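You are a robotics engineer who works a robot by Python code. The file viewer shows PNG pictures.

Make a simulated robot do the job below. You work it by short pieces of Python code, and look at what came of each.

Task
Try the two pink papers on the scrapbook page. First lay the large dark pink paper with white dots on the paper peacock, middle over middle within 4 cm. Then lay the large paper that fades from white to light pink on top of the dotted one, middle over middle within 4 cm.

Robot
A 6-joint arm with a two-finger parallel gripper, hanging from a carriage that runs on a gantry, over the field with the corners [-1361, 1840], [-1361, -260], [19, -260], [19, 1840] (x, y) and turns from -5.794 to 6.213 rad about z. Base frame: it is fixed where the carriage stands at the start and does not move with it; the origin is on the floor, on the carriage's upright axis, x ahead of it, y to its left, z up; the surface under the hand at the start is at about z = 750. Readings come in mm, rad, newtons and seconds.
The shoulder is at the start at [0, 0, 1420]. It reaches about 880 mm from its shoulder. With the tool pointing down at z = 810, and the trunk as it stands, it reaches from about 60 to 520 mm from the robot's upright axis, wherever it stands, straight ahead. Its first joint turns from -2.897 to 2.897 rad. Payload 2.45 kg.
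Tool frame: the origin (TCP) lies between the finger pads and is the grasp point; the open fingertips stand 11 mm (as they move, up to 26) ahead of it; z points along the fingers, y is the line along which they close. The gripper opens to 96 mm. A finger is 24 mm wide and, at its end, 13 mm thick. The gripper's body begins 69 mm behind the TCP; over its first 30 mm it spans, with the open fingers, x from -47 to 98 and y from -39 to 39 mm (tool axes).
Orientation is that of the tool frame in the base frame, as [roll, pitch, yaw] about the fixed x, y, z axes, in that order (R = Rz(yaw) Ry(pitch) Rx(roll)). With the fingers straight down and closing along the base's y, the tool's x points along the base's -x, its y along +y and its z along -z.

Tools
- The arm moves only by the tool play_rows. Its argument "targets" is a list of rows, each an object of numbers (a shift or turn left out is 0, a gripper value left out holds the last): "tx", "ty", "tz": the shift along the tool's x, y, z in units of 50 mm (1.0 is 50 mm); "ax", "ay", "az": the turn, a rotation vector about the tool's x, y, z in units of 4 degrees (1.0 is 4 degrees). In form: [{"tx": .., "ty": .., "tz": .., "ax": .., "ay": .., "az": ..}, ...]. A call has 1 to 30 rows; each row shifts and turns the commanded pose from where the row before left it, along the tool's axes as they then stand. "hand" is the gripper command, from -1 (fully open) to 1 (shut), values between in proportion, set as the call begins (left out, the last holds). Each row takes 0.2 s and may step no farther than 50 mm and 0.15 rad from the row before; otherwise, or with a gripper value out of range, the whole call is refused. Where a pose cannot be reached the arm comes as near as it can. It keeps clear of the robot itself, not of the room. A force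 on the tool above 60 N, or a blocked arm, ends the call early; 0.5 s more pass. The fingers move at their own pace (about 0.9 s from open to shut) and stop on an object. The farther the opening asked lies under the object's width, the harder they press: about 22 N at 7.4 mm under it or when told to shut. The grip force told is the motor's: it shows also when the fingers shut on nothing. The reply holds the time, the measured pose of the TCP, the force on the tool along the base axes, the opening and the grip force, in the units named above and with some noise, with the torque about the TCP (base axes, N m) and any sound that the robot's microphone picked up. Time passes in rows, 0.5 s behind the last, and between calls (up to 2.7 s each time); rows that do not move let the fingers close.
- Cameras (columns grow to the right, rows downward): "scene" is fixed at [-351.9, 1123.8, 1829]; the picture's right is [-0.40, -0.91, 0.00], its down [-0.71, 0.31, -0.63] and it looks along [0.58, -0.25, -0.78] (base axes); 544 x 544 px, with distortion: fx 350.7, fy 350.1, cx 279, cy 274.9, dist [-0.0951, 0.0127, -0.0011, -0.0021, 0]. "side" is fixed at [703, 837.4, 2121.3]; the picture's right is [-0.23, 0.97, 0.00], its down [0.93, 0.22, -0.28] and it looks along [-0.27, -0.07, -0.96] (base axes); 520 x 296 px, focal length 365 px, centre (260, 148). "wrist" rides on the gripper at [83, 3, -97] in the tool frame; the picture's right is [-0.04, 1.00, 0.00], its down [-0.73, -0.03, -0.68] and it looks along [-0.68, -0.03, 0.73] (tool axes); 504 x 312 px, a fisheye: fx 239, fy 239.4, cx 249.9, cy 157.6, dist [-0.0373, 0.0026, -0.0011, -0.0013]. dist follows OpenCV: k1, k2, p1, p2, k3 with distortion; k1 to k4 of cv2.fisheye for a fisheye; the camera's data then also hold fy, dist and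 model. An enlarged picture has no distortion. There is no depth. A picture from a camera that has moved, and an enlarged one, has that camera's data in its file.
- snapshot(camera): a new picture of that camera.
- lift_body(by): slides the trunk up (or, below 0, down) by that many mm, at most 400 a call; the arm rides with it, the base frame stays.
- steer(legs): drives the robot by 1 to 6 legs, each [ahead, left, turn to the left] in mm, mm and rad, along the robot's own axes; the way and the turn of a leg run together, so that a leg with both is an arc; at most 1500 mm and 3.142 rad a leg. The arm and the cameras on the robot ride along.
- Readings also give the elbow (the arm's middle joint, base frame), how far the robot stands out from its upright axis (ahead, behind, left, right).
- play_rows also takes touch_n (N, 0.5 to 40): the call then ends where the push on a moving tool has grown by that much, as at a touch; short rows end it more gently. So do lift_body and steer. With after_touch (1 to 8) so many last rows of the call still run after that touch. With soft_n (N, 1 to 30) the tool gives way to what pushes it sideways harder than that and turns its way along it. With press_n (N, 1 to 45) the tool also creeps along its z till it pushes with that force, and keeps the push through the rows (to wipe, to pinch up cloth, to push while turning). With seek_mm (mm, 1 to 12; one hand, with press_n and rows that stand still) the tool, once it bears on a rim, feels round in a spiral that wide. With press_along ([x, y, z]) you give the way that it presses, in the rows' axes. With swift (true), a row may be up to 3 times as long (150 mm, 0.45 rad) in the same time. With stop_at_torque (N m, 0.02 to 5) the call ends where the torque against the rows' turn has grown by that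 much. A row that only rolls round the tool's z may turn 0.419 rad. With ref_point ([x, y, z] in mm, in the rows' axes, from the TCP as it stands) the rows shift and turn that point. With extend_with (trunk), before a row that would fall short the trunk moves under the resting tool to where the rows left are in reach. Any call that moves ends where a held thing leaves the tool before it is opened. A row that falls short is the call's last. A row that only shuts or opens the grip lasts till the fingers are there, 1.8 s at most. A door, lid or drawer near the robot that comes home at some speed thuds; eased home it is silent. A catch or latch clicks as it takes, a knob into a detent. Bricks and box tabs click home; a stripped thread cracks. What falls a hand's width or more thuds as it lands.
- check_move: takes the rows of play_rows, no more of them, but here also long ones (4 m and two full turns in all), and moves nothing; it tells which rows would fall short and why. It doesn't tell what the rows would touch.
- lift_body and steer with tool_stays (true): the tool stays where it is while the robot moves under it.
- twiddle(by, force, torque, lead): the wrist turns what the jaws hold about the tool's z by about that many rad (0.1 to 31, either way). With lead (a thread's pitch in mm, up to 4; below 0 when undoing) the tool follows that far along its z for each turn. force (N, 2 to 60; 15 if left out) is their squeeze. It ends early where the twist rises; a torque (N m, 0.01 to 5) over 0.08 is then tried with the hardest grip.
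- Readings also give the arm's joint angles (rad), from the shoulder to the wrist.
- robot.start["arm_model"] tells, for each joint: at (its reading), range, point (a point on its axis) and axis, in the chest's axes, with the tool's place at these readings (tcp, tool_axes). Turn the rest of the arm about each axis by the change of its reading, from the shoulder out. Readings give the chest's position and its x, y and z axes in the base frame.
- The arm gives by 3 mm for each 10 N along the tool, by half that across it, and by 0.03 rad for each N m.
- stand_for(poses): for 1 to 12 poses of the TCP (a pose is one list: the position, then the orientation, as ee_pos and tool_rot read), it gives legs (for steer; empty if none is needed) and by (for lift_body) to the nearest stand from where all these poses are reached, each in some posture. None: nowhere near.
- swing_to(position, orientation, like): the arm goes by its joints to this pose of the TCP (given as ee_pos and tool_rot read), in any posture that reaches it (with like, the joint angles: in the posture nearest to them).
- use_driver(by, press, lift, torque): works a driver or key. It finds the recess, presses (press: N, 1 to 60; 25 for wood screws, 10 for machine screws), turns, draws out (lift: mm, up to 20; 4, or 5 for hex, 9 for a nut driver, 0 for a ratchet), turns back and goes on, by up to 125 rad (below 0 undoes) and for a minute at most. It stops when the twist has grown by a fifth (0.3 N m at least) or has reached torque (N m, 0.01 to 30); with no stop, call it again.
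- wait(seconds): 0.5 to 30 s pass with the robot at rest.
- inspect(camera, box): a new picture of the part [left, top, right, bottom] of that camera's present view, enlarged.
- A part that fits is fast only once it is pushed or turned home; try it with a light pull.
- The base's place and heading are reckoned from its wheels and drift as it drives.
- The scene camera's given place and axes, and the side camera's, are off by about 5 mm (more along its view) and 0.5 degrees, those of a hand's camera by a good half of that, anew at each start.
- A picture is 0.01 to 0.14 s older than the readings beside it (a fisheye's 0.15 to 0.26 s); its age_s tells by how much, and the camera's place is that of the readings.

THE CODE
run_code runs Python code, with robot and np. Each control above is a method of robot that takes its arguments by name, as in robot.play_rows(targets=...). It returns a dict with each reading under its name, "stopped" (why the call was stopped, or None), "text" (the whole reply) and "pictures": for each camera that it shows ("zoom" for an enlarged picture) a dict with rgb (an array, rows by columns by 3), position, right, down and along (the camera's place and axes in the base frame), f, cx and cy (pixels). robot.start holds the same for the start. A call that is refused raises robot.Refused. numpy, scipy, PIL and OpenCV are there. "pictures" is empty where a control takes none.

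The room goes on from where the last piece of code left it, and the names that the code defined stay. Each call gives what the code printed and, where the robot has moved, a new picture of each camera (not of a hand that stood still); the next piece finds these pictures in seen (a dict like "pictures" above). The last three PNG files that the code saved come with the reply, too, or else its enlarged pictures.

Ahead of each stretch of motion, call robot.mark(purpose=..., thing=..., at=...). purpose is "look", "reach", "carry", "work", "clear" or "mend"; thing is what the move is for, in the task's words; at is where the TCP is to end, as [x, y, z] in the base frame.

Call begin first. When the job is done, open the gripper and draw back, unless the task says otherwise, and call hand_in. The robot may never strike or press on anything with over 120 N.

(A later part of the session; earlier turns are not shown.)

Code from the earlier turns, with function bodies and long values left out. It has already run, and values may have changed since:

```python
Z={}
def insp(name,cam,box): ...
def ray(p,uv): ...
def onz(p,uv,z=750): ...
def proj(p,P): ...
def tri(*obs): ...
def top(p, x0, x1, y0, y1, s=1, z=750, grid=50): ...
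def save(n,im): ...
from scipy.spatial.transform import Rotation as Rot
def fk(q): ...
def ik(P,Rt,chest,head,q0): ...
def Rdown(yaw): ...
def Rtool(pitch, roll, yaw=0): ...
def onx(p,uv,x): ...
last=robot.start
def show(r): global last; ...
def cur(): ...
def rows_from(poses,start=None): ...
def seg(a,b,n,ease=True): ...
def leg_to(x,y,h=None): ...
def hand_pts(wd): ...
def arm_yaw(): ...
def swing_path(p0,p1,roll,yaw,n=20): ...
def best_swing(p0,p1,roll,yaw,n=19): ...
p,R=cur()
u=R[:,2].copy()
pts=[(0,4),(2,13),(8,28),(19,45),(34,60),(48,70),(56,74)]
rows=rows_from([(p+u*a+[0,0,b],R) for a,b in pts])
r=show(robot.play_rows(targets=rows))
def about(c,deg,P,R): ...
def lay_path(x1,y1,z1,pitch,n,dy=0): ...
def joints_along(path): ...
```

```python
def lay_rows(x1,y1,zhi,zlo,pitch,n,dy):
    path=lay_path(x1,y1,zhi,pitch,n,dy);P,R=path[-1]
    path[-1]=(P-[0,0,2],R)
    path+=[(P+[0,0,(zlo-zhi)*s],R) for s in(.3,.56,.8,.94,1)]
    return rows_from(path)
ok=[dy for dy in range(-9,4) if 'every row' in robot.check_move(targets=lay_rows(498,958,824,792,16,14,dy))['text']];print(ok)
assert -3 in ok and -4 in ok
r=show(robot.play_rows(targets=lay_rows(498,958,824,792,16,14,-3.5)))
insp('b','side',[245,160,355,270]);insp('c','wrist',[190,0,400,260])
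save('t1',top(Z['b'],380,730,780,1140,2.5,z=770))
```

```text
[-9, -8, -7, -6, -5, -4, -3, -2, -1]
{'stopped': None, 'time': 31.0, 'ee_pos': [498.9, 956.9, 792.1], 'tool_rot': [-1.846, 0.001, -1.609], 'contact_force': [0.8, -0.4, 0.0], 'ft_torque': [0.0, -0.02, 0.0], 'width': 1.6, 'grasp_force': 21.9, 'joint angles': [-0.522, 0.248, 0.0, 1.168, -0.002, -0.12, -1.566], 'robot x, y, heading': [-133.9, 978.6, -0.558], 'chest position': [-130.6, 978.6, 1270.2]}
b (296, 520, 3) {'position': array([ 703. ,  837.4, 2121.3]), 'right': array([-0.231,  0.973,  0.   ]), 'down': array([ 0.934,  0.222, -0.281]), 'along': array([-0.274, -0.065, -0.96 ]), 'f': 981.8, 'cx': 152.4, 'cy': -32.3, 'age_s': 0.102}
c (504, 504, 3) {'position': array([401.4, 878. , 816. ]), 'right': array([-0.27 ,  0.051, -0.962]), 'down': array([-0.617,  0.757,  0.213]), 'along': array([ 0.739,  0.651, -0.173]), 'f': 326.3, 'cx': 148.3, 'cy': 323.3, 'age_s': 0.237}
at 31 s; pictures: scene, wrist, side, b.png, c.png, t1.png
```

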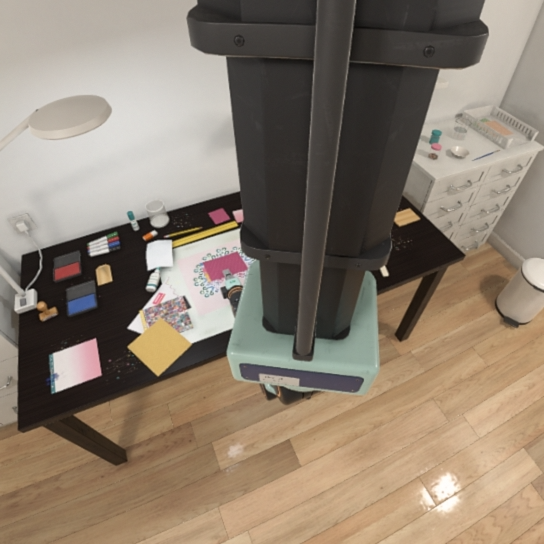

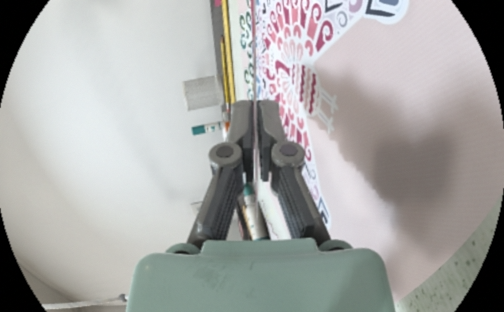

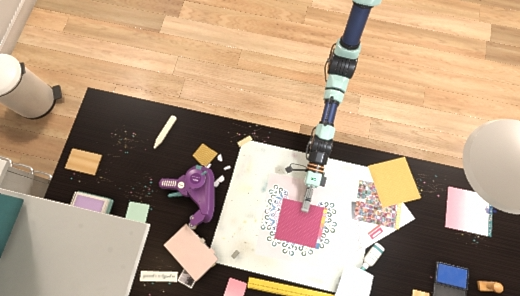

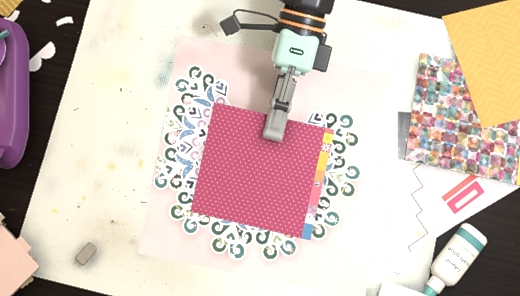

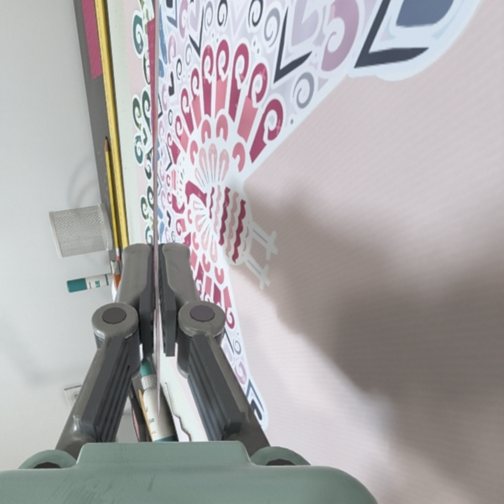

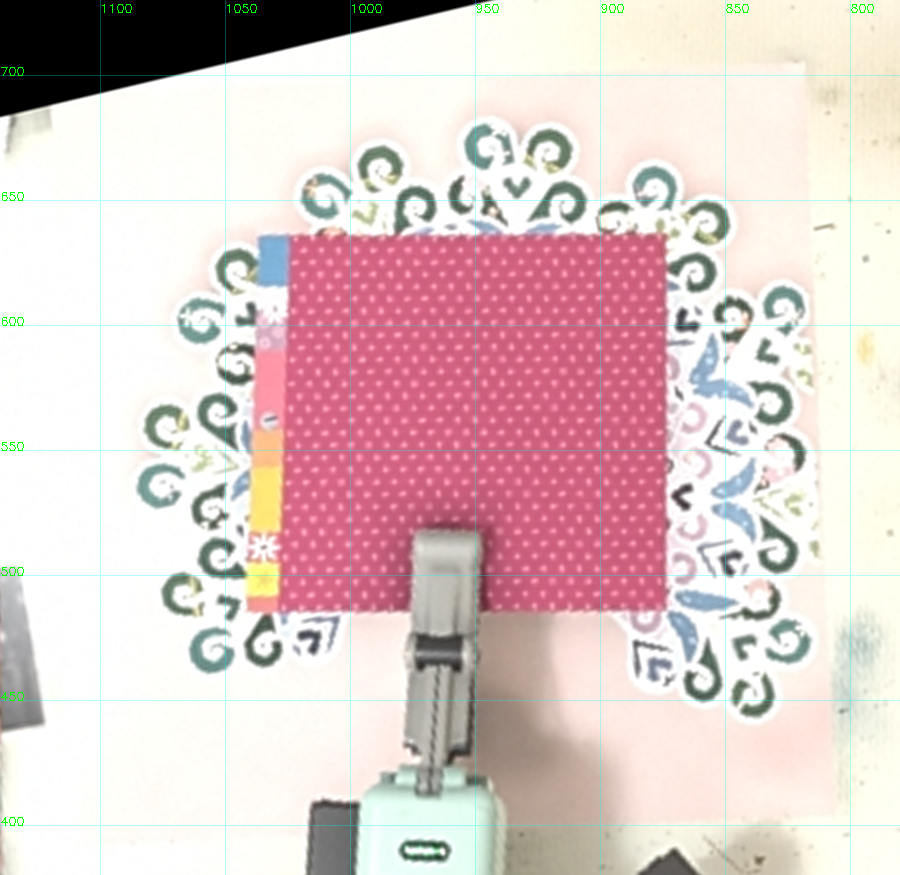

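```python
def release_path(wd=26,zT=770):
    p,R=cur();u=R[:,2].copy();p0=np.degrees(np.arcsin(-u[2]));u[2]=0;u/=np.linalg.norm(u);side=np.cross([0,0,1],u)
    off=np.array([0,wd/2,26.]);T0=p+R@off;o=[]
    for pit,back,z in [(18,0,zT+3),(23,1,zT+3),(30,2.5,zT+2),(37,5,zT+1),(43,9,zT),(47,15,zT-1),(49,22,zT-1),(50,29,zT-1),(50,36,zT-1),(51,44,zT),(52,52,zT+3)]:
        Rn=Rot.from_rotvec(side*np.radians(pit-p0)).as_matrix()@R;T=T0-u*back;T[2]=z
        o.append((T-Rn@off,Rn))
    return o
path=release_path();print([ (P.round().tolist(),round((hand_pts(26)@R.T+P)[:,2].min())) for P,R in path])
rows=rows_from(path);t=robot.check_move(targets=rows)['text'];print(t);assert 'every row' in t
robot.mark(purpose='clear',thing='large dark pink paper with white dots',at=path[-1][0].round().tolist())
r=show(robot.play_rows(targets=rows,hand=1-26/48))
insp('b','side',[245,160,355,270]);insp('a','scene',[175,220,285,330])
save('t1',top(Z['b'],380,730,780,1140,2.5,z=752))
```

```text
[([500.0, 957.0, 793.0], 761), ([501.0, 957.0, 795.0], 761), ([502.0, 957.0, 796.0], 761), ([502.0, 957.0, 797.0], 761), ([501.0, 957.0, 797.0], 760), ([497.0, 957.0, 797.0], 760), ([491.0, 957.0, 797.0], 760), ([485.0, 957.0, 797.0], 761), ([478.0, 958.0, 797.0], 761), ([470.0, 958.0, 798.0], 762), ([463.0, 958.0, 801.0], 765)]
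every row is in reach
{'stopped': None, 'time': 33.6, 'ee_pos': [463.5, 957.6, 801.6], 'tool_rot': [-2.482, 0.002, -1.605], 'contact_force': [-0.1, -0.6, 0.1], 'ft_torque': [0.01, 0.0, -0.01], 'width': 25.4, 'grasp_force': 0.1, 'joint angles': [-0.518, 0.344, 0.0, 1.435, 0.003, -1.119, -1.573], 'robot x, y, heading': [-133.9, 978.6, -0.558], 'chest position': [-130.5, 978.6, 1270.2]}
b (296, 520, 3) {'position': array([ 703. ,  837.4, 2121.3]), 'right': array([-0.231,  0.973,  0.   ]), 'down': array([ 0.934,  0.222, -0.281]), 'along': array([-0.274, -0.065, -0.96 ]), 'f': 981.8, 'cx': 152.4, 'cy': -32.3, 'age_s': 0.073}
a (544, 544, 3) {'position': array([-351.9, 1123.8, 1829. ]), 'right': array([-0.404, -0.915,  0.   ]), 'down': array([-0.711,  0.314, -0.629]), 'along': array([ 0.576, -0.254, -0.777]), 'f': 1714.6, 'cx': 513.7, 'cy': 271.0, 'age_s': 0.081}
at 34 s; pictures: scene, wrist, side, b.png, a.png, t1.png
```

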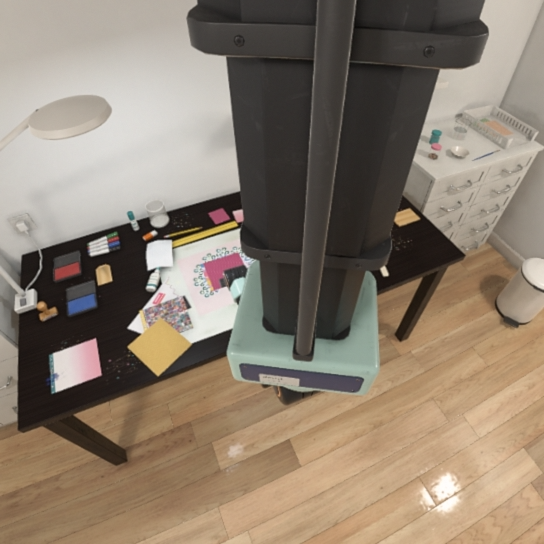

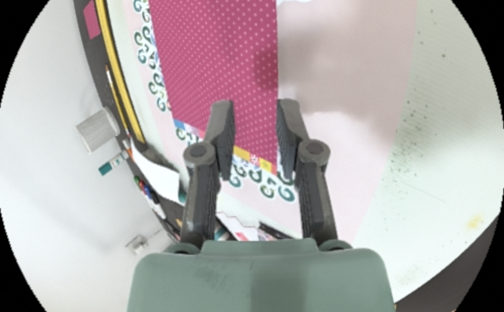

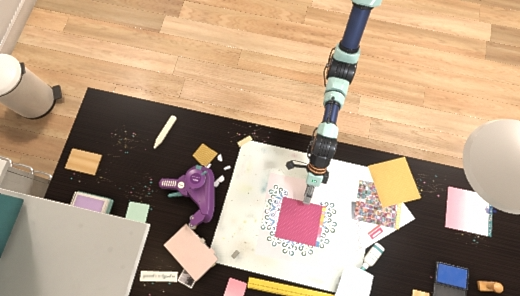

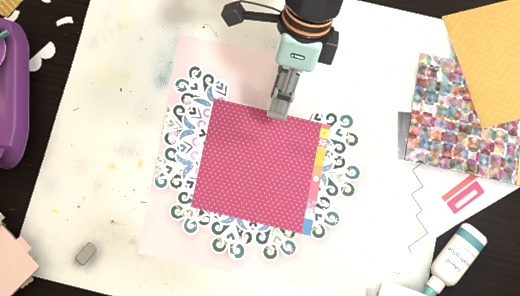

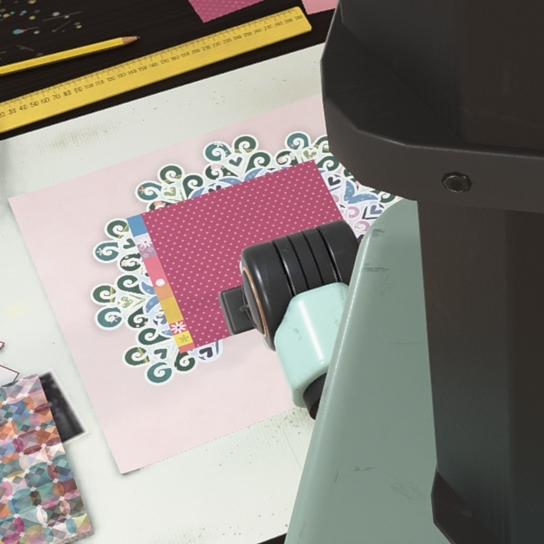

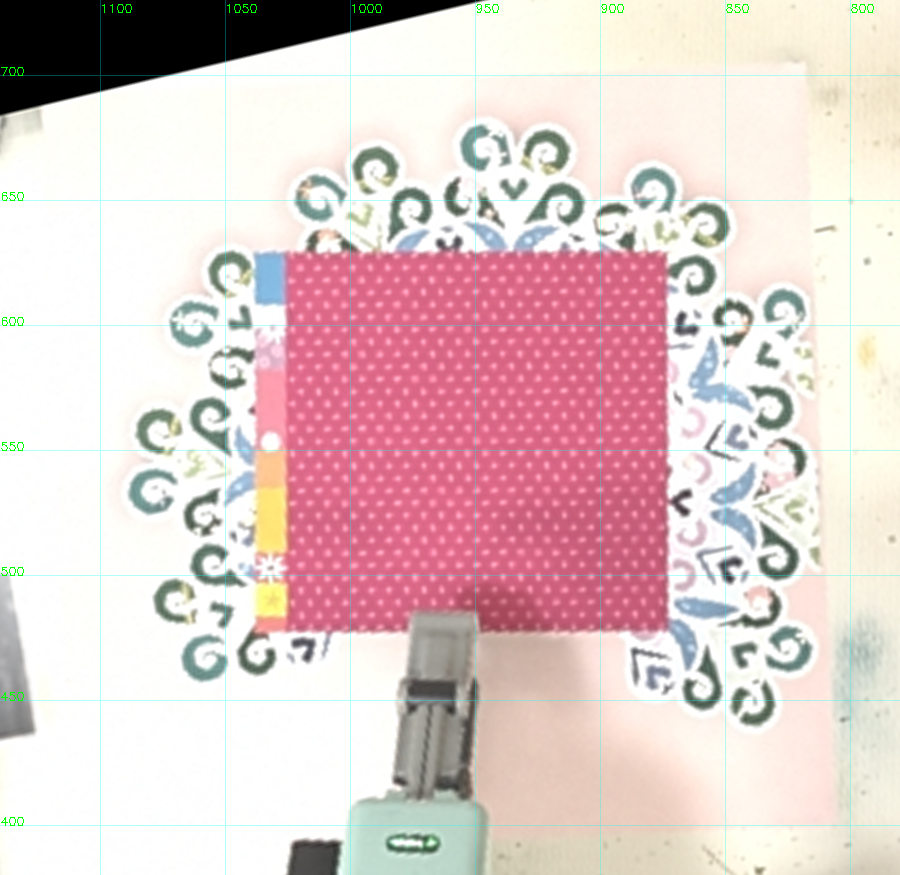

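```python
insp('c','wrist',[150,0,370,220])
w=seen['wrist'];print(onz(w,[(277,10),(277,80),(173,121)],753))
print(tri((Z['a'],(181,353)),(Z['b'],(331,122))),tri((Z['a'],(126,217)),(Z['b'],(310,235))))
```

```text
c (504, 504, 3) {'position': array([397.7, 876.6, 876.8]), 'right': array([-0.787,  0.071, -0.613]), 'down': array([-0.366,  0.746,  0.556]), 'along': array([ 0.497,  0.662, -0.561]), 'f': 406.1, 'cx': 223.1, 'cy': 375.4, 'age_s': 0.242}
[[ 475.493  891.944  753.   ]
 [ 477.188  939.497  753.   ]
 [ 627.38  1021.499  753.   ]]
(array([ 473.3, 1039.7,  753.6]), [2.2, 2.2]) (array([ 628.7, 1040.2,  750.7]), [2.3, 2.3])
at 34 s; pictures: c.png
```

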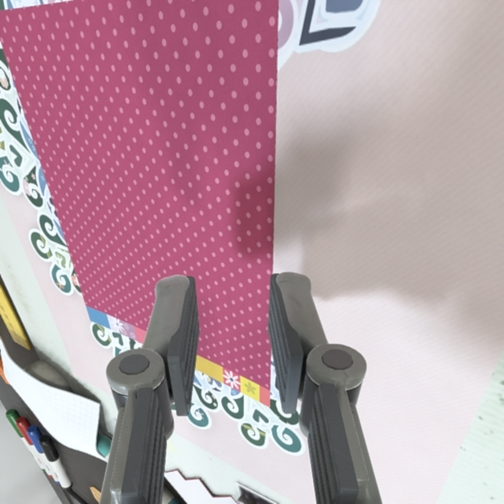

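```python
robot.mark(purpose='reach',thing='large paper that fades from white to light pink',at=[382,1561,774])
p,R=cur();path=seg((p,R),([388,978.6,845],Rdown(0.8)),15)
path=[(np.array([P[0],P[1],p[2]+(845-p[2])*np.sin(np.pi/2*(i+1)/15)]),Rn) for i,(P,Rn) in enumerate(path)]
print([round((hand_pts(55)@Rn.T+P)[:,2].min()) for P,Rn in path])
rows=rows_from(path);t=robot.check_move(targets=rows)['text'];print(t, max(np.linalg.norm([r['ax'],r['ay'],r['az']]) for r in rows)*4/57.3)
```

```text
[761, 766, 771, 775, 781, 786, 791, 796, 801, 805, 809, 813, 816, 818, 819]
every row is in reach 0.13586946346527062
at 34 s; pictures: scene, wrist, side
```

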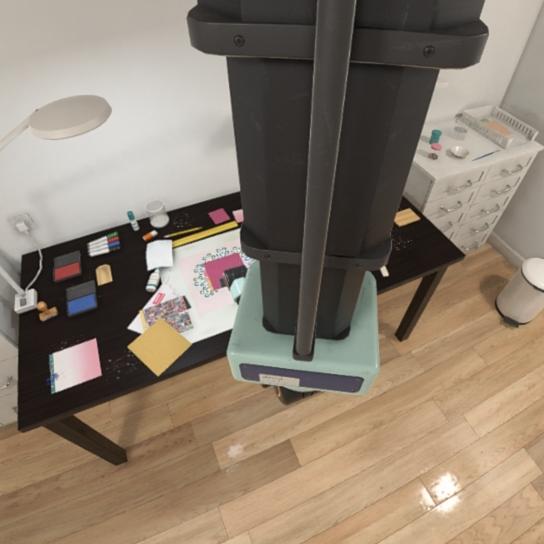

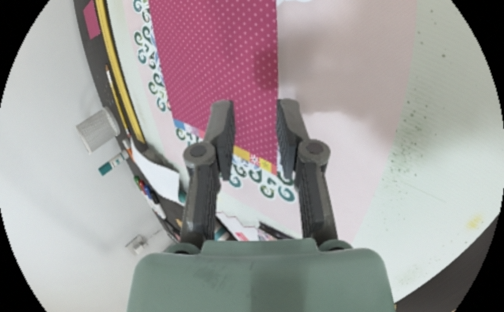

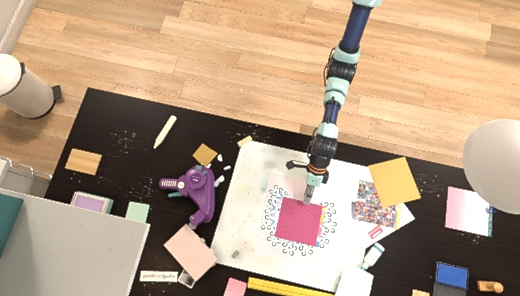

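```python
r=show(robot.play_rows(targets=rows))
if r['stopped'] is None:
    x,y,h=last['robot x, y, heading'];p=cur()[0]
    show(robot.steer(legs=[leg_to(x+382-p[0],y+1560-p[1])]))
w=robot.snapshot(camera='wrist')['pictures']['wrist']
save('t',top(w,170,520,1380,1760,2))
insp('a','scene',[20,280,150,410]);insp('b','side',[245,160,355,270]);
```

```text
{'stopped': None, 'time': 37.0, 'ee_pos': [387.1, 977.3, 845.9], 'tool_rot': [-3.136, 0.0, -3.127], 'contact_force': [0.6, 0.3, -0.3], 'ft_torque': [0.0, -0.02, -0.01], 'width': 25.4, 'grasp_force': 0.1, 'joint angles': [-0.555, 0.567, 0.0, 1.374, -0.005, -1.939, -0.017], 'robot x, y, heading': [-133.9, 978.6, -0.558], 'chest position': [-130.6, 978.7, 1270.2]}
{'stopped': None, 'time': 40.4, 'ee_pos': [376.2, 1543.8, 845.8], 'tool_rot': [-3.136, -0.001, -3.138], 'contact_force': [0.6, -0.2, 1.0], 'ft_torque': [0.01, -0.05, 0.0], 'width': 25.4, 'grasp_force': 0.0, 'joint angles': [-0.555, 0.567, 0.0, 1.374, -0.005, -1.939, -0.019], 'robot x, y, heading': [-142.8, 1552.4, -0.572], 'chest position': [-143.1, 1551.8, 1270.5]}
a (544, 544, 3) {'position': array([-351.9, 1123.8, 1829. ]), 'right': array([-0.404, -0.915,  0.   ]), 'down': array([-0.711,  0.314, -0.629]), 'along': array([ 0.576, -0.254, -0.777]), 'f': 1307.0, 'cx': 1030.0, 'cy': -8.1, 'age_s': 0.079}
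b (296, 520, 3) {'position': array([ 703. ,  837.4, 2121.3]), 'right': array([-0.231,  0.973,  0.   ]), 'down': array([ 0.934,  0.222, -0.281]), 'along': array([-0.274, -0.065, -0.96 ]), 'f': 981.8, 'cx': 152.4, 'cy': -32.3, 'age_s': 0.071}
at 40 s; pictures: scene, wrist, side, t.png, a.png, b.png
```

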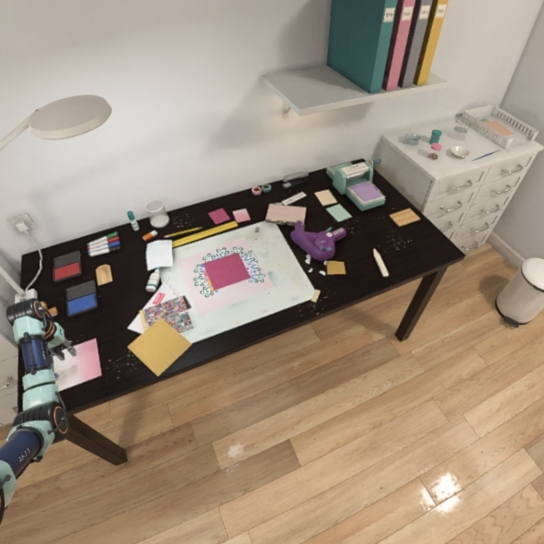

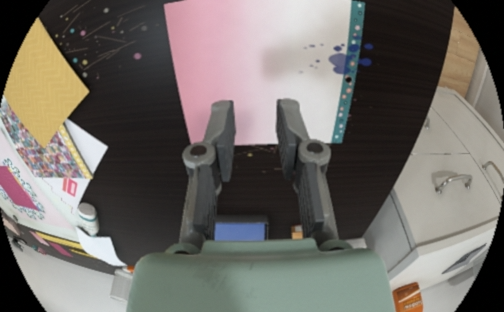

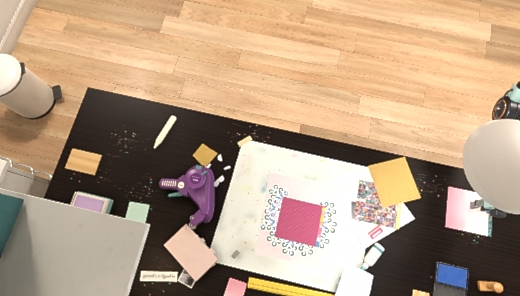

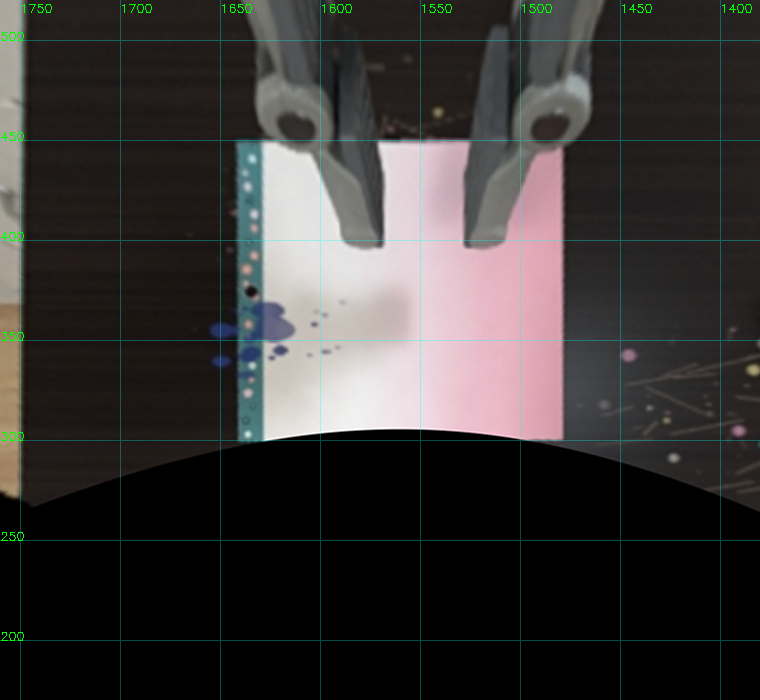

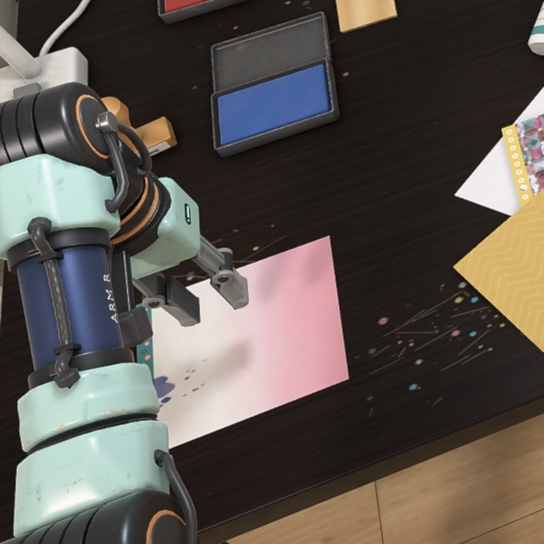

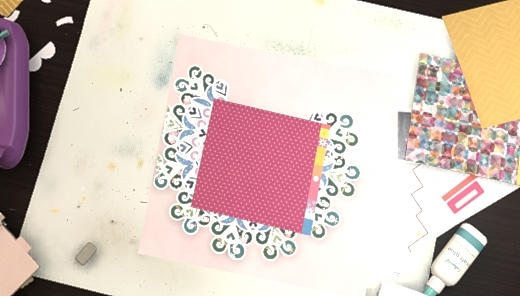

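```python
robot.mark(purpose='reach',thing='large paper that fades from white to light pink',at=[387,1557,774])
tg=([387,1557,783],Rdown(0))
show(robot.play_rows(targets=rows_from(seg(cur(),tg,5)),hand=-0.15))
r=show(robot.play_rows(targets=rows_from(seg(cur(),([387,1557,766],tg[1]),11,False)),touch_n=2.5))
p,R=cur();assert r['stopped'] and 770<p[2]<778
robot.mark(purpose='work',thing='large paper that fades from white to light pink',at=[float(p[0]-128),1552,774])
r=show(robot.play_rows(targets=rows_from(seg((p,R),([p[0]-128,1552,p[2]],R),15)),press_n=5))
insp('a','scene',[30,340,140,450]);insp('b','side',[420,130,520,230]);
```

```text
{'stopped': None, 'time': 41.8, 'ee_pos': [387.6, 1555.3, 782.5], 'tool_rot': [3.142, 0.002, -3.138], 'contact_force': [0.6, -0.5, 0.5], 'ft_torque': [0.05, 0.04, 0.0], 'width': 55.7, 'grasp_force': 0.0, 'joint angles': [-0.576, 0.578, 0.0, 1.148, 0.002, -1.726, 0.003], 'robot x, y, heading': [-142.9, 1552.8, -0.572], 'chest position': [-143.1, 1552.2, 1270.5]}
{'stopped': "stopped in row 8: the force on the tool changed by as much as was asked; the commanded pose now lies on the row's line, as far along as the tool got", 'time': 43.8, 'ee_pos': [385.0, 1558.6, 773.9], 'tool_rot': [3.142, 0.002, -3.138], 'contact_force': [0.1, 0.2, 0.7], 'ft_torque': [-0.01, 0.01, 0.01], 'width': 55.7, 'grasp_force': 0.3, 'joint angles': [-0.581, 0.571, 0.0, 1.133, 0.002, -1.703, 0.009], 'robot x, y, heading': [-142.8, 1552.8, -0.572], 'chest position': [-143.1, 1552.2, 1270.4]}
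{'stopped': None, 'time': 47.1, 'ee_pos': [259.3, 1552.3, 774.1], 'tool_rot': [-3.141, 0.005, 3.136], 'contact_force': [1.1, -1.3, 3.3], 'ft_torque': [-0.02, -0.02, 0.01], 'width': 55.7, 'grasp_force': 0.1, 'joint angles': [-0.571, 0.188, 0.0, 1.721, 0.0, -1.904, 0.007], 'robot x, y, heading': [-142.9, 1552.8, -0.572], 'chest position': [-142.9, 1552.2, 1270.4]}
a (544, 544, 3) {'position': array([-351.9, 1123.8, 1829. ]), 'right': array([-0.404, -0.915,  0.   ]), 'down': array([-0.711,  0.314, -0.629]), 'along': array([ 0.576, -0.254, -0.777]), 'f': 1512.3, 'cx': 1153.3, 'cy': -279.3, 'age_s': 0.107}
b (296, 520, 3) {'position': array([ 703. ,  837.4, 2121.3]), 'right': array([-0.231,  0.973,  0.   ]), 'down': array([ 0.934,  0.222, -0.281]), 'along': array([-0.274, -0.065, -0.96 ]), 'f': 1080.0, 'cx': -249.6, 'cy': 53.3, 'age_s': 0.099}
at 47 s; pictures: scene, wrist, side, a.png, b.png
```

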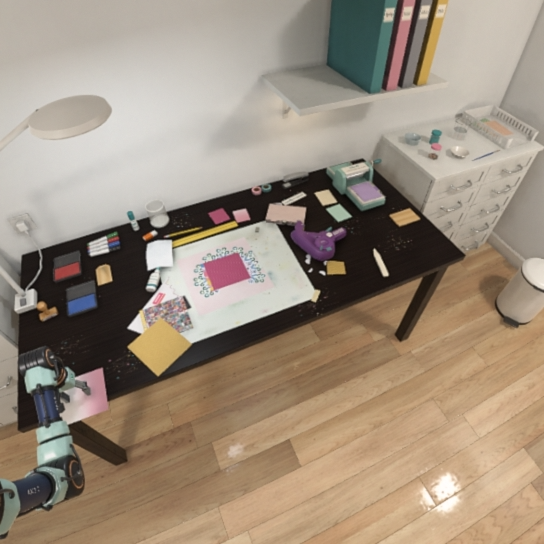

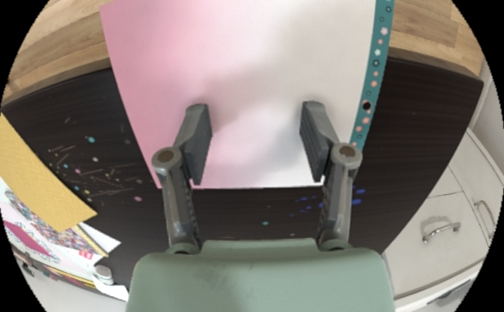

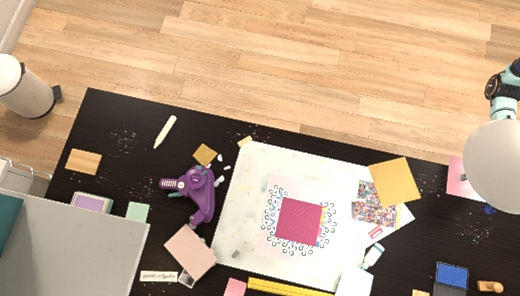

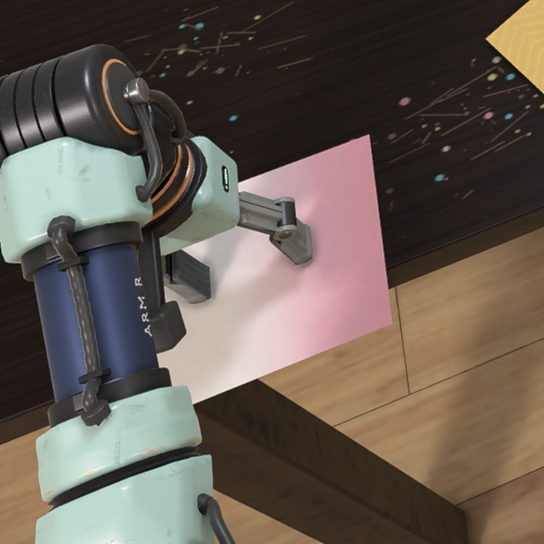

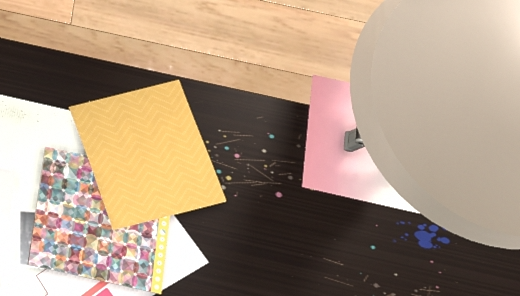

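```python
w=seen['wrist'];print(onz(w,[(99,7),(111,68),(388,57),(157,188)]))
save('t',top(w,130,400,1400,1700,2))
def lift_swing(p1,yaw,n,dy):
    p,R=cur();pre=[(p+[0,0,7],R),(p+[-1,0,18],R)];p0=p+[-3,0,26]
    o=[];dR=Rot.from_matrix(R@Rtool(90,0,yaw).T).as_rotvec();p1=np.array(p1,float)+[0,dy,0]
    c1=p0+[-70,0,28];c2=p1+[0,0,62]
    for i in range(1,n+1):
        s=i/n;s=.6*s+.4*(3*s*s-2*s**3)
        P=(1-s)**3*p0+3*s*(1-s)**2*c1+3*s*s*(1-s)*c2+s**3*p1
        o.append((P,Rot.from_rotvec(dR*max(0,1-3*s)).as_matrix()@Rtool(90*(1-s),-90*s,yaw)))
    return pre+o
for P,R in lift_swing([130,1552.3,751],0,19,0):
    h=hand_pts(40)@R.T+P;d=np.hypot(np.maximum(170-h[:,0],0),np.maximum(h[:,2]-750,0));print(P.round(),d.min().round(),end=' | ')
print()
for n in(18,19,20):
    print(n,[dy for dy in range(-9,10) if 'every row' in robot.check_move(targets=rows_from(lift_swing([130,1552.3,751],0,n,dy)))['text']])
```

```text
[[ 172.803 1474.156  750.   ]
 [ 212.548 1472.197  750.   ]
 [ 213.161 1635.836  750.   ]
 [ 320.902 1471.329  750.   ]]
[ 259. 1552.  781.] 5.0 | [ 258. 1552.  792.] 16.0 | [ 249. 1552.  803.] 26.0 | [ 241. 1552.  806.] 28.0 | [ 231. 1552.  808.] 29.0 | [ 222. 1552.  811.] 30.0 | [ 211. 1552.  812.] 30.0 | [ 201. 1552.  813.] 29.0 | [ 191. 1552.  814.] 27.0 | [ 181. 1552.  813.] 24.0 | [ 171. 1552.  811.] 21.0 | [ 163. 1552.  808.] 19.0 | [ 155. 1552.  804.] 18.0 | [ 148. 1552.  798.] 18.0 | [ 143. 1552.  793.] 17.0 | [ 138. 1552.  786.] 16.0 | [ 135. 1552.  779.] 16.0 | [ 132. 1552.  772.] 15.0 | [ 131. 1552.  764.] 15.0 | [ 130. 1552.  757.] 15.0 | [ 130. 1552.  751.] 14.0 | 
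18 [-1, 0, 1, 2, 3, 4]
19 [-1, 0, 1, 2, 3, 4]
20 [-3, -2, 0, 1, 2, 3]
at 47 s; pictures: scene, wrist, side, t.png
```

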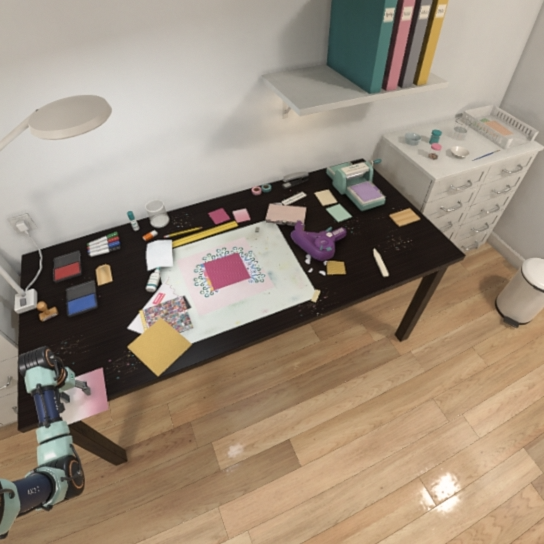

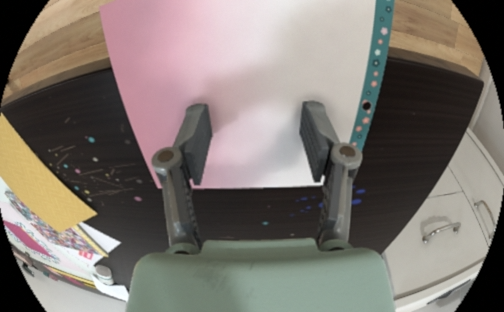

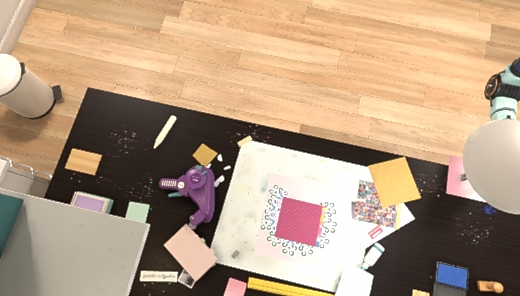

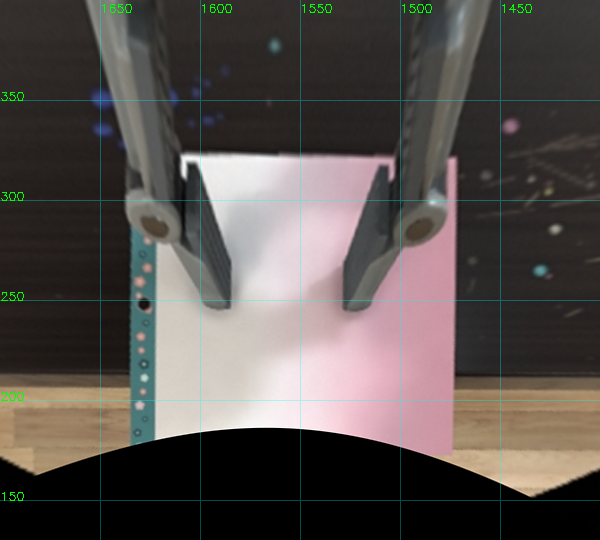

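```python
path=lift_swing([130,1552.3,751],0,19,1.5)
print(min(np.hypot(np.maximum(170-h[:,0],0),np.maximum(h[:,2]-750,0)).min() for h in [hand_pts(56)@R.T+P for P,R in path[1:]]))
robot.mark(purpose='reach',thing='large paper that fades from white to light pink',at=[177,1552,751])
r=show(robot.play_rows(targets=rows_from(path)))
insp('a','scene',[30,340,140,450]);insp('c','wrist',[170,0,350,200]);
```

```text
14.0
{'stopped': None, 'time': 51.9, 'ee_pos': [128.2, 1553.8, 749.3], 'tool_rot': [-1.576, 0.001, -1.57], 'contact_force': [-0.8, 0.4, -0.3], 'ft_torque': [0.02, 0.02, -0.01], 'width': 55.7, 'grasp_force': 0.2, 'joint angles': [-0.597, -0.618, 0.0, 1.557, 0.045, 0.627, -1.607], 'robot x, y, heading': [-142.9, 1552.8, -0.572], 'chest position': [-143.2, 1552.2, 1270.5]}
a (544, 544, 3) {'position': array([-351.9, 1123.8, 1829. ]), 'right': array([-0.404, -0.915,  0.   ]), 'down': array([-0.711,  0.314, -0.629]), 'along': array([ 0.576, -0.254, -0.777]), 'f': 1512.3, 'cx': 1153.3, 'cy': -279.3, 'age_s': 0.078}
c (504, 504, 3) {'position': array([  28.5, 1470.6,  747.5]), 'right': array([-0.005,  0.043, -0.999]), 'down': array([-0.679,  0.734,  0.035]), 'along': array([0.735, 0.678, 0.025]), 'f': 476.1, 'cx': 221.7, 'cy': 412.4, 'age_s': 0.239}
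at 52 s; pictures: scene, wrist, side, a.png, c.png
```

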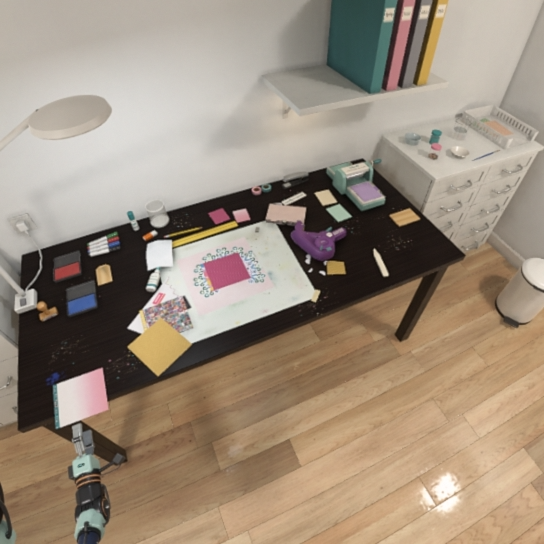

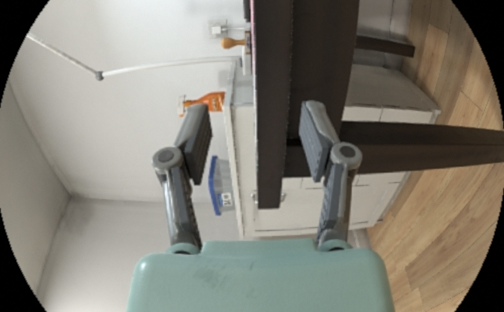

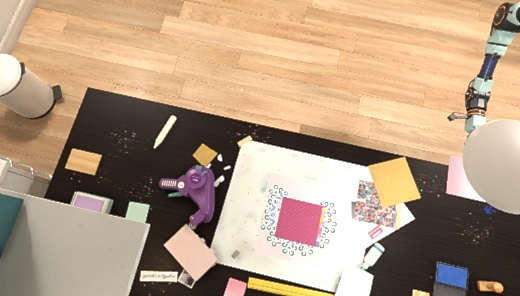

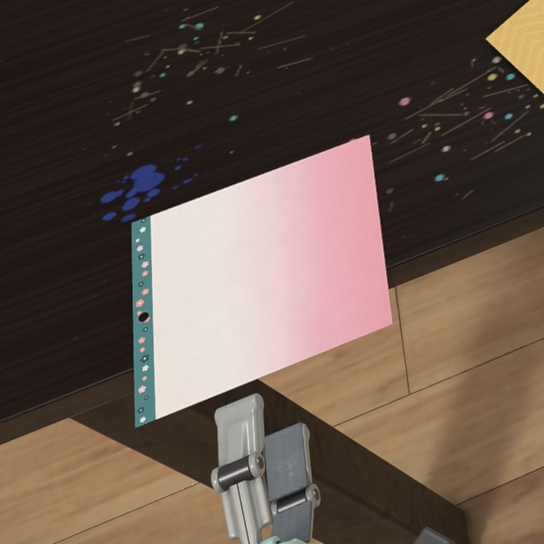

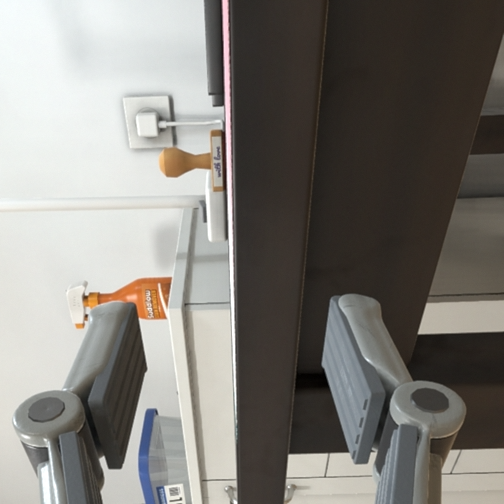

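```python
print(onz(Z['a'],[(131,222),(370,135),(392,324),(135,428),(387,270)]))
p,R=cur()
r=show(robot.play_rows(targets=rows_from(seg((p,R),([177,1552.5,751],Rtool(0,-90,0)),5)),hand=0.45))
assert r['stopped'] is None and last['ee_pos'][2]>749.3 and last['ee_pos'][0]<183
r=show(robot.play_rows(targets=[{}]*2,hand=1))
insp('a','scene',[30,340,140,450]);insp('c','wrist',[170,0,350,200]);
```

```text
[[ 319.02  1636.443  750.   ]
 [ 318.541 1471.187  750.   ]
 [ 167.855 1471.822  750.   ]
 [ 166.747 1636.059  750.   ]
 [ 208.135 1470.816  750.   ]]
{'stopped': None, 'time': 53.2, 'ee_pos': [176.9, 1553.2, 751.4], 'tool_rot': [-1.575, 0.001, -1.57], 'contact_force': [-0.2, 0.0, 0.8], 'ft_torque': [-0.02, -0.01, -0.02], 'width': 26.5, 'grasp_force': 0.1, 'joint angles': [-0.583, -0.511, 0.0, 1.525, 0.024, 0.552, -1.59], 'robot x, y, heading': [-142.8, 1552.8, -0.572], 'chest position': [-143.0, 1552.2, 1270.5]}
{'stopped': None, 'time': 54.1, 'ee_pos': [176.7, 1553.2, 751.2], 'tool_rot': [-1.567, -0.004, -1.571], 'contact_force': [-0.6, 0.1, 0.6], 'ft_torque': [-0.01, -0.01, -0.02], 'width': 1.7, 'grasp_force': 22.3, 'joint angles': [-0.581, -0.508, 0.0, 1.517, 0.023, 0.565, -1.593], 'robot x, y, heading': [-142.9, 1552.8, -0.572], 'chest position': [-143.2, 1552.2, 1270.5]}
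a (544, 544, 3) {'position': array([-351.9, 1123.8, 1829. ]), 'right': array([-0.404, -0.915,  0.   ]), 'down': array([-0.711,  0.314, -0.629]), 'along': array([ 0.576, -0.254, -0.777]), 'f': 1512.3, 'cx': 1153.3, 'cy': -279.3, 'age_s': 0.099}
c (504, 504, 3) {'position': array([  78.1, 1471.5,  748.2]), 'right': array([ 0.003,  0.038, -0.999]), 'down': array([-0.679,  0.733,  0.025]), 'along': array([0.734, 0.679, 0.028]), 'f': 476.1, 'cx': 221.7, 'cy': 412.4, 'age_s': 0.226}
at 54 s; pictures: scene, wrist, side, a.png, c.png
```

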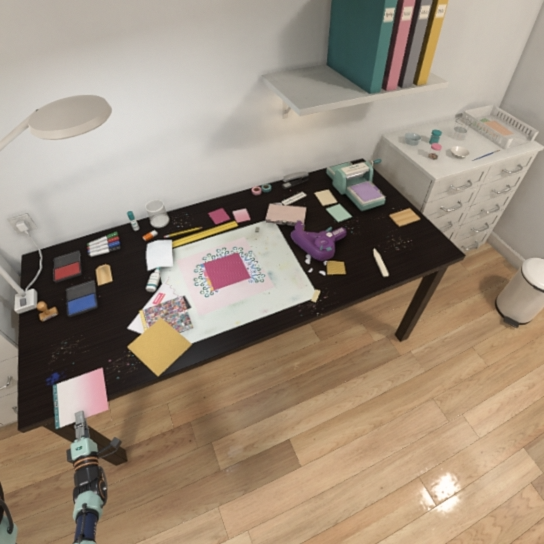

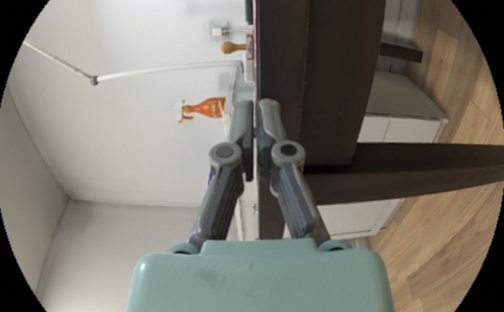

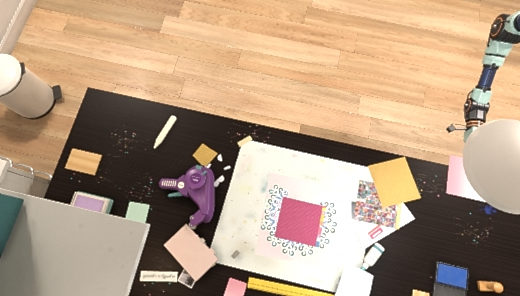

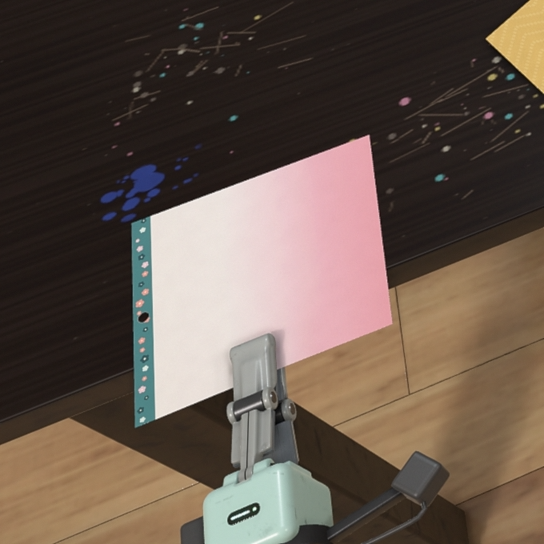

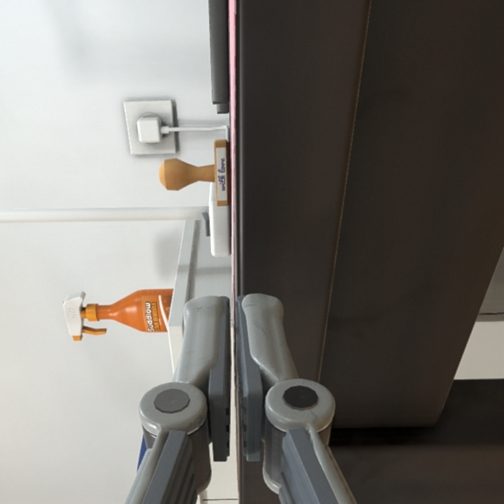

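```python
robot.mark(purpose='carry',thing='large paper that fades from white to light pink',at=[498,956,793])
p,R=cur();u=R[:,2].copy();u[2]=0
r=show(robot.play_rows(targets=rows_from([(p+u*a+[0,0,b],R) for a,b in [(0,4),(2,13),(8,28),(19,45),(34,60),(48,71),(56,77)]])))
if r['stopped'] is None:
    x,y,h=last['robot x, y, heading']
    show(robot.steer(legs=[leg_to(x+8,y+956-last['ee_pos'][1])]))
insp('b','side',[280,110,360,190]);insp('c','wrist',[200,0,380,160])
save('t1',top(Z['b'],190,440,840,1090,3,z=828))
```

```text
{'stopped': None, 'time': 55.9, 'ee_pos': [232.2, 1551.2, 830.0], 'tool_rot': [-1.567, -0.005, -1.571], 'contact_force': [0.6, 0.3, -0.5], 'ft_torque': [-0.01, 0.02, -0.01], 'width': 1.7, 'grasp_force': 21.6, 'joint angles': [-0.571, -0.482, 0.0, 1.799, 0.002, 0.255, -1.576], 'robot x, y, heading': [-142.8, 1552.8, -0.572], 'chest position': [-143.0, 1552.2, 1270.5]}
{'stopped': None, 'time': 59.3, 'ee_pos': [233.5, 968.9, 829.1], 'tool_rot': [-1.568, -0.003, -1.584], 'contact_force': [0.1, 0.0, -0.2], 'ft_torque': [0.03, 0.0, 0.02], 'width': 1.7, 'grasp_force': 21.7, 'joint angles': [-0.569, -0.483, 0.0, 1.801, 0.0, 0.257, -1.574], 'robot x, y, heading': [-136.5, 975.7, -0.581], 'chest position': [-140.9, 973.5, 1271.5]}
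b (296, 520, 3) {'position': array([ 703. ,  837.4, 2121.3]), 'right': array([-0.231,  0.973,  0.   ]), 'down': array([ 0.934,  0.222, -0.281]), 'along': array([-0.274, -0.065, -0.96 ]), 'f': 1350.0, 'cx': 38.0, 'cy': 140.6, 'age_s': 0.099}
c (504, 504, 3) {'position': array([136. , 887.9, 826.4]), 'right': array([ 0.003,  0.038, -0.999]), 'down': array([-0.668,  0.743,  0.027]), 'along': array([0.744, 0.668, 0.027]), 'f': 491.5, 'cx': 125.7, 'cy': 477.6, 'age_s': 0.248}
at 59 s; pictures: scene, wrist, side, b.png, c.png, t1.png
```

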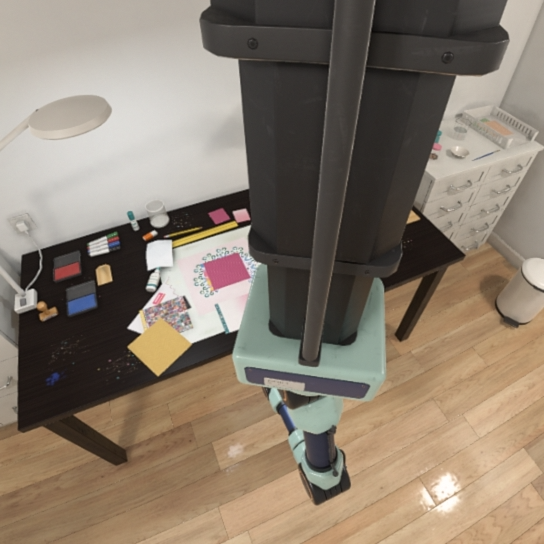

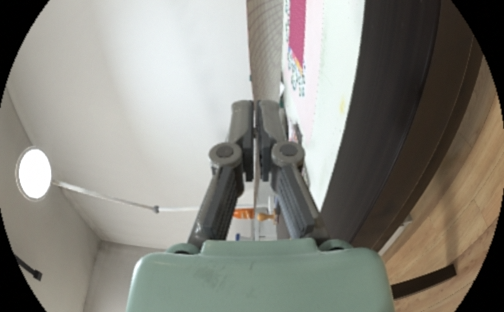

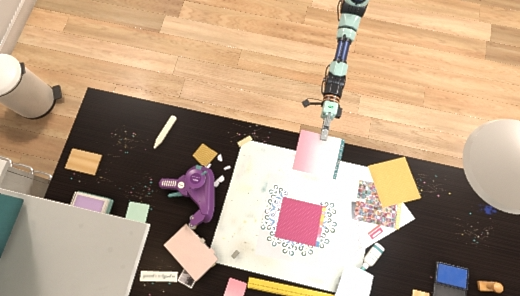

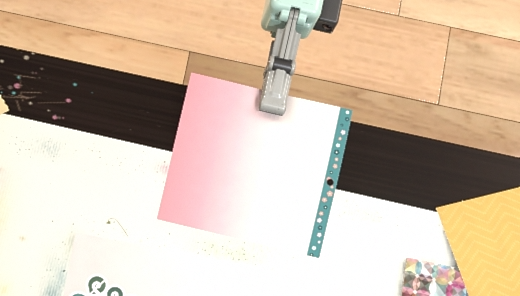

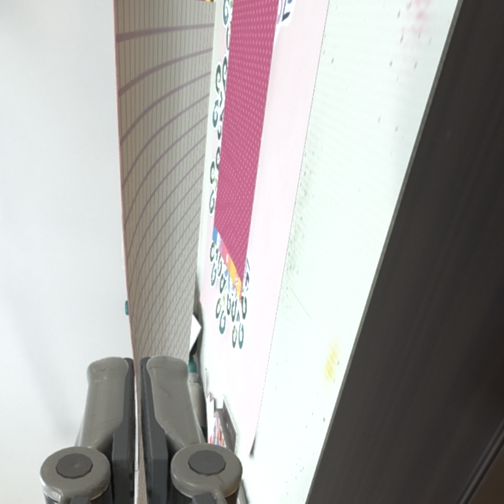

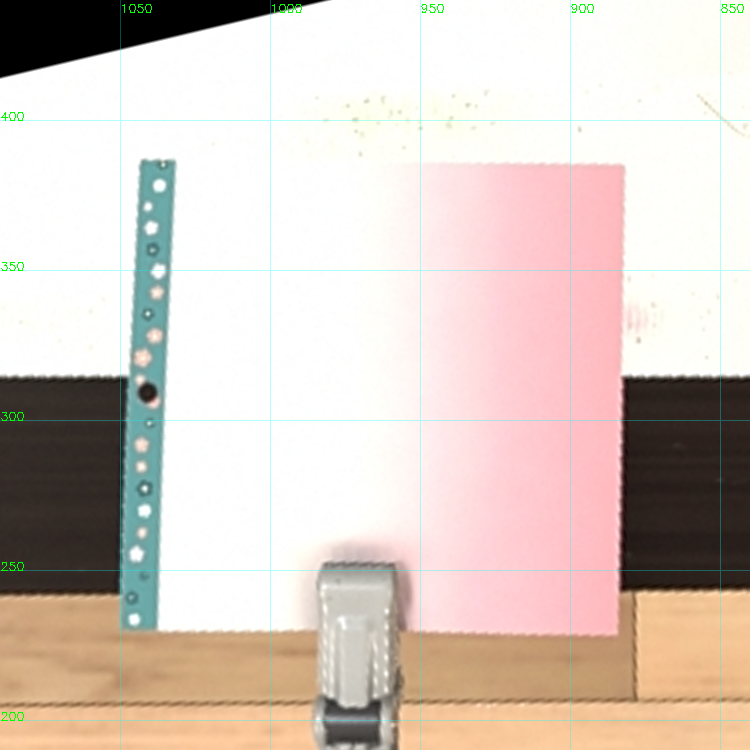

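```python
print(onx(Z['c'],[(210,50),(196,270)],378))
best=None
for n in (14,15,16):
    ok=[dy for dy in range(-8,9) if 'every row' in robot.check_move(targets=lay_rows(494,958.5-dy,838,793,16,n,dy))['text']];print(n,ok)
    good=[d for d in ok if all(d+k in ok for k in(-2,-1,1,2))]
    if good: best=(n,good[len(good)//2]);break
print(best);n,dy=best
robot.mark(purpose='carry',thing='large paper that fades from white to light pink',at=[494,958,793])
r=show(robot.play_rows(targets=lay_rows(494,958.5-dy,838,793,16,n,dy)))
insp('b','side',[245,160,355,270]);insp('c','wrist',[190,0,400,260])
save('t1',top(Z['b'],380,730,780,1140,2.5,z=770))
```

```text
[[378.    892.966 795.854]
 [378.    972.631 796.465]]
14 [-8, -7, -6, -5, -4, -3, -2, -1, 0, 1]
(14, -3)
{'stopped': None, 'time': 63.4, 'ee_pos': [493.2, 958.0, 793.3], 'tool_rot': [-1.849, 0.0, -1.587], 'contact_force': [0.3, 0.2, 0.0], 'ft_torque': [0.03, -0.02, -0.01], 'width': 1.7, 'grasp_force': 21.6, 'joint angles': [-0.553, 0.262, 0.0, 1.15, 0.108, -0.119, -1.682], 'robot x, y, heading': [-136.5, 975.3, -0.581], 'chest position': [-140.3, 972.0, 1270.1]}
b (296, 520, 3) {'position': array([ 703. ,  837.4, 2121.3]), 'right': array([-0.231,  0.973,  0.   ]), 'down': array([ 0.934,  0.222, -0.281]), 'along': array([-0.274, -0.065, -0.96 ]), 'f': 981.8, 'cx': 152.4, 'cy': -32.3, 'age_s': 0.073}
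c (504, 504, 3) {'position': array([398. , 876.2, 816.9]), 'right': array([-0.273,  0.043, -0.961]), 'down': array([-0.634,  0.744,  0.213]), 'along': array([ 0.724,  0.667, -0.176]), 'f': 326.3, 'cx': 148.3, 'cy': 323.3, 'age_s': 0.242}
at 63 s; pictures: scene, wrist, side, b.png, c.png, t1.png
```

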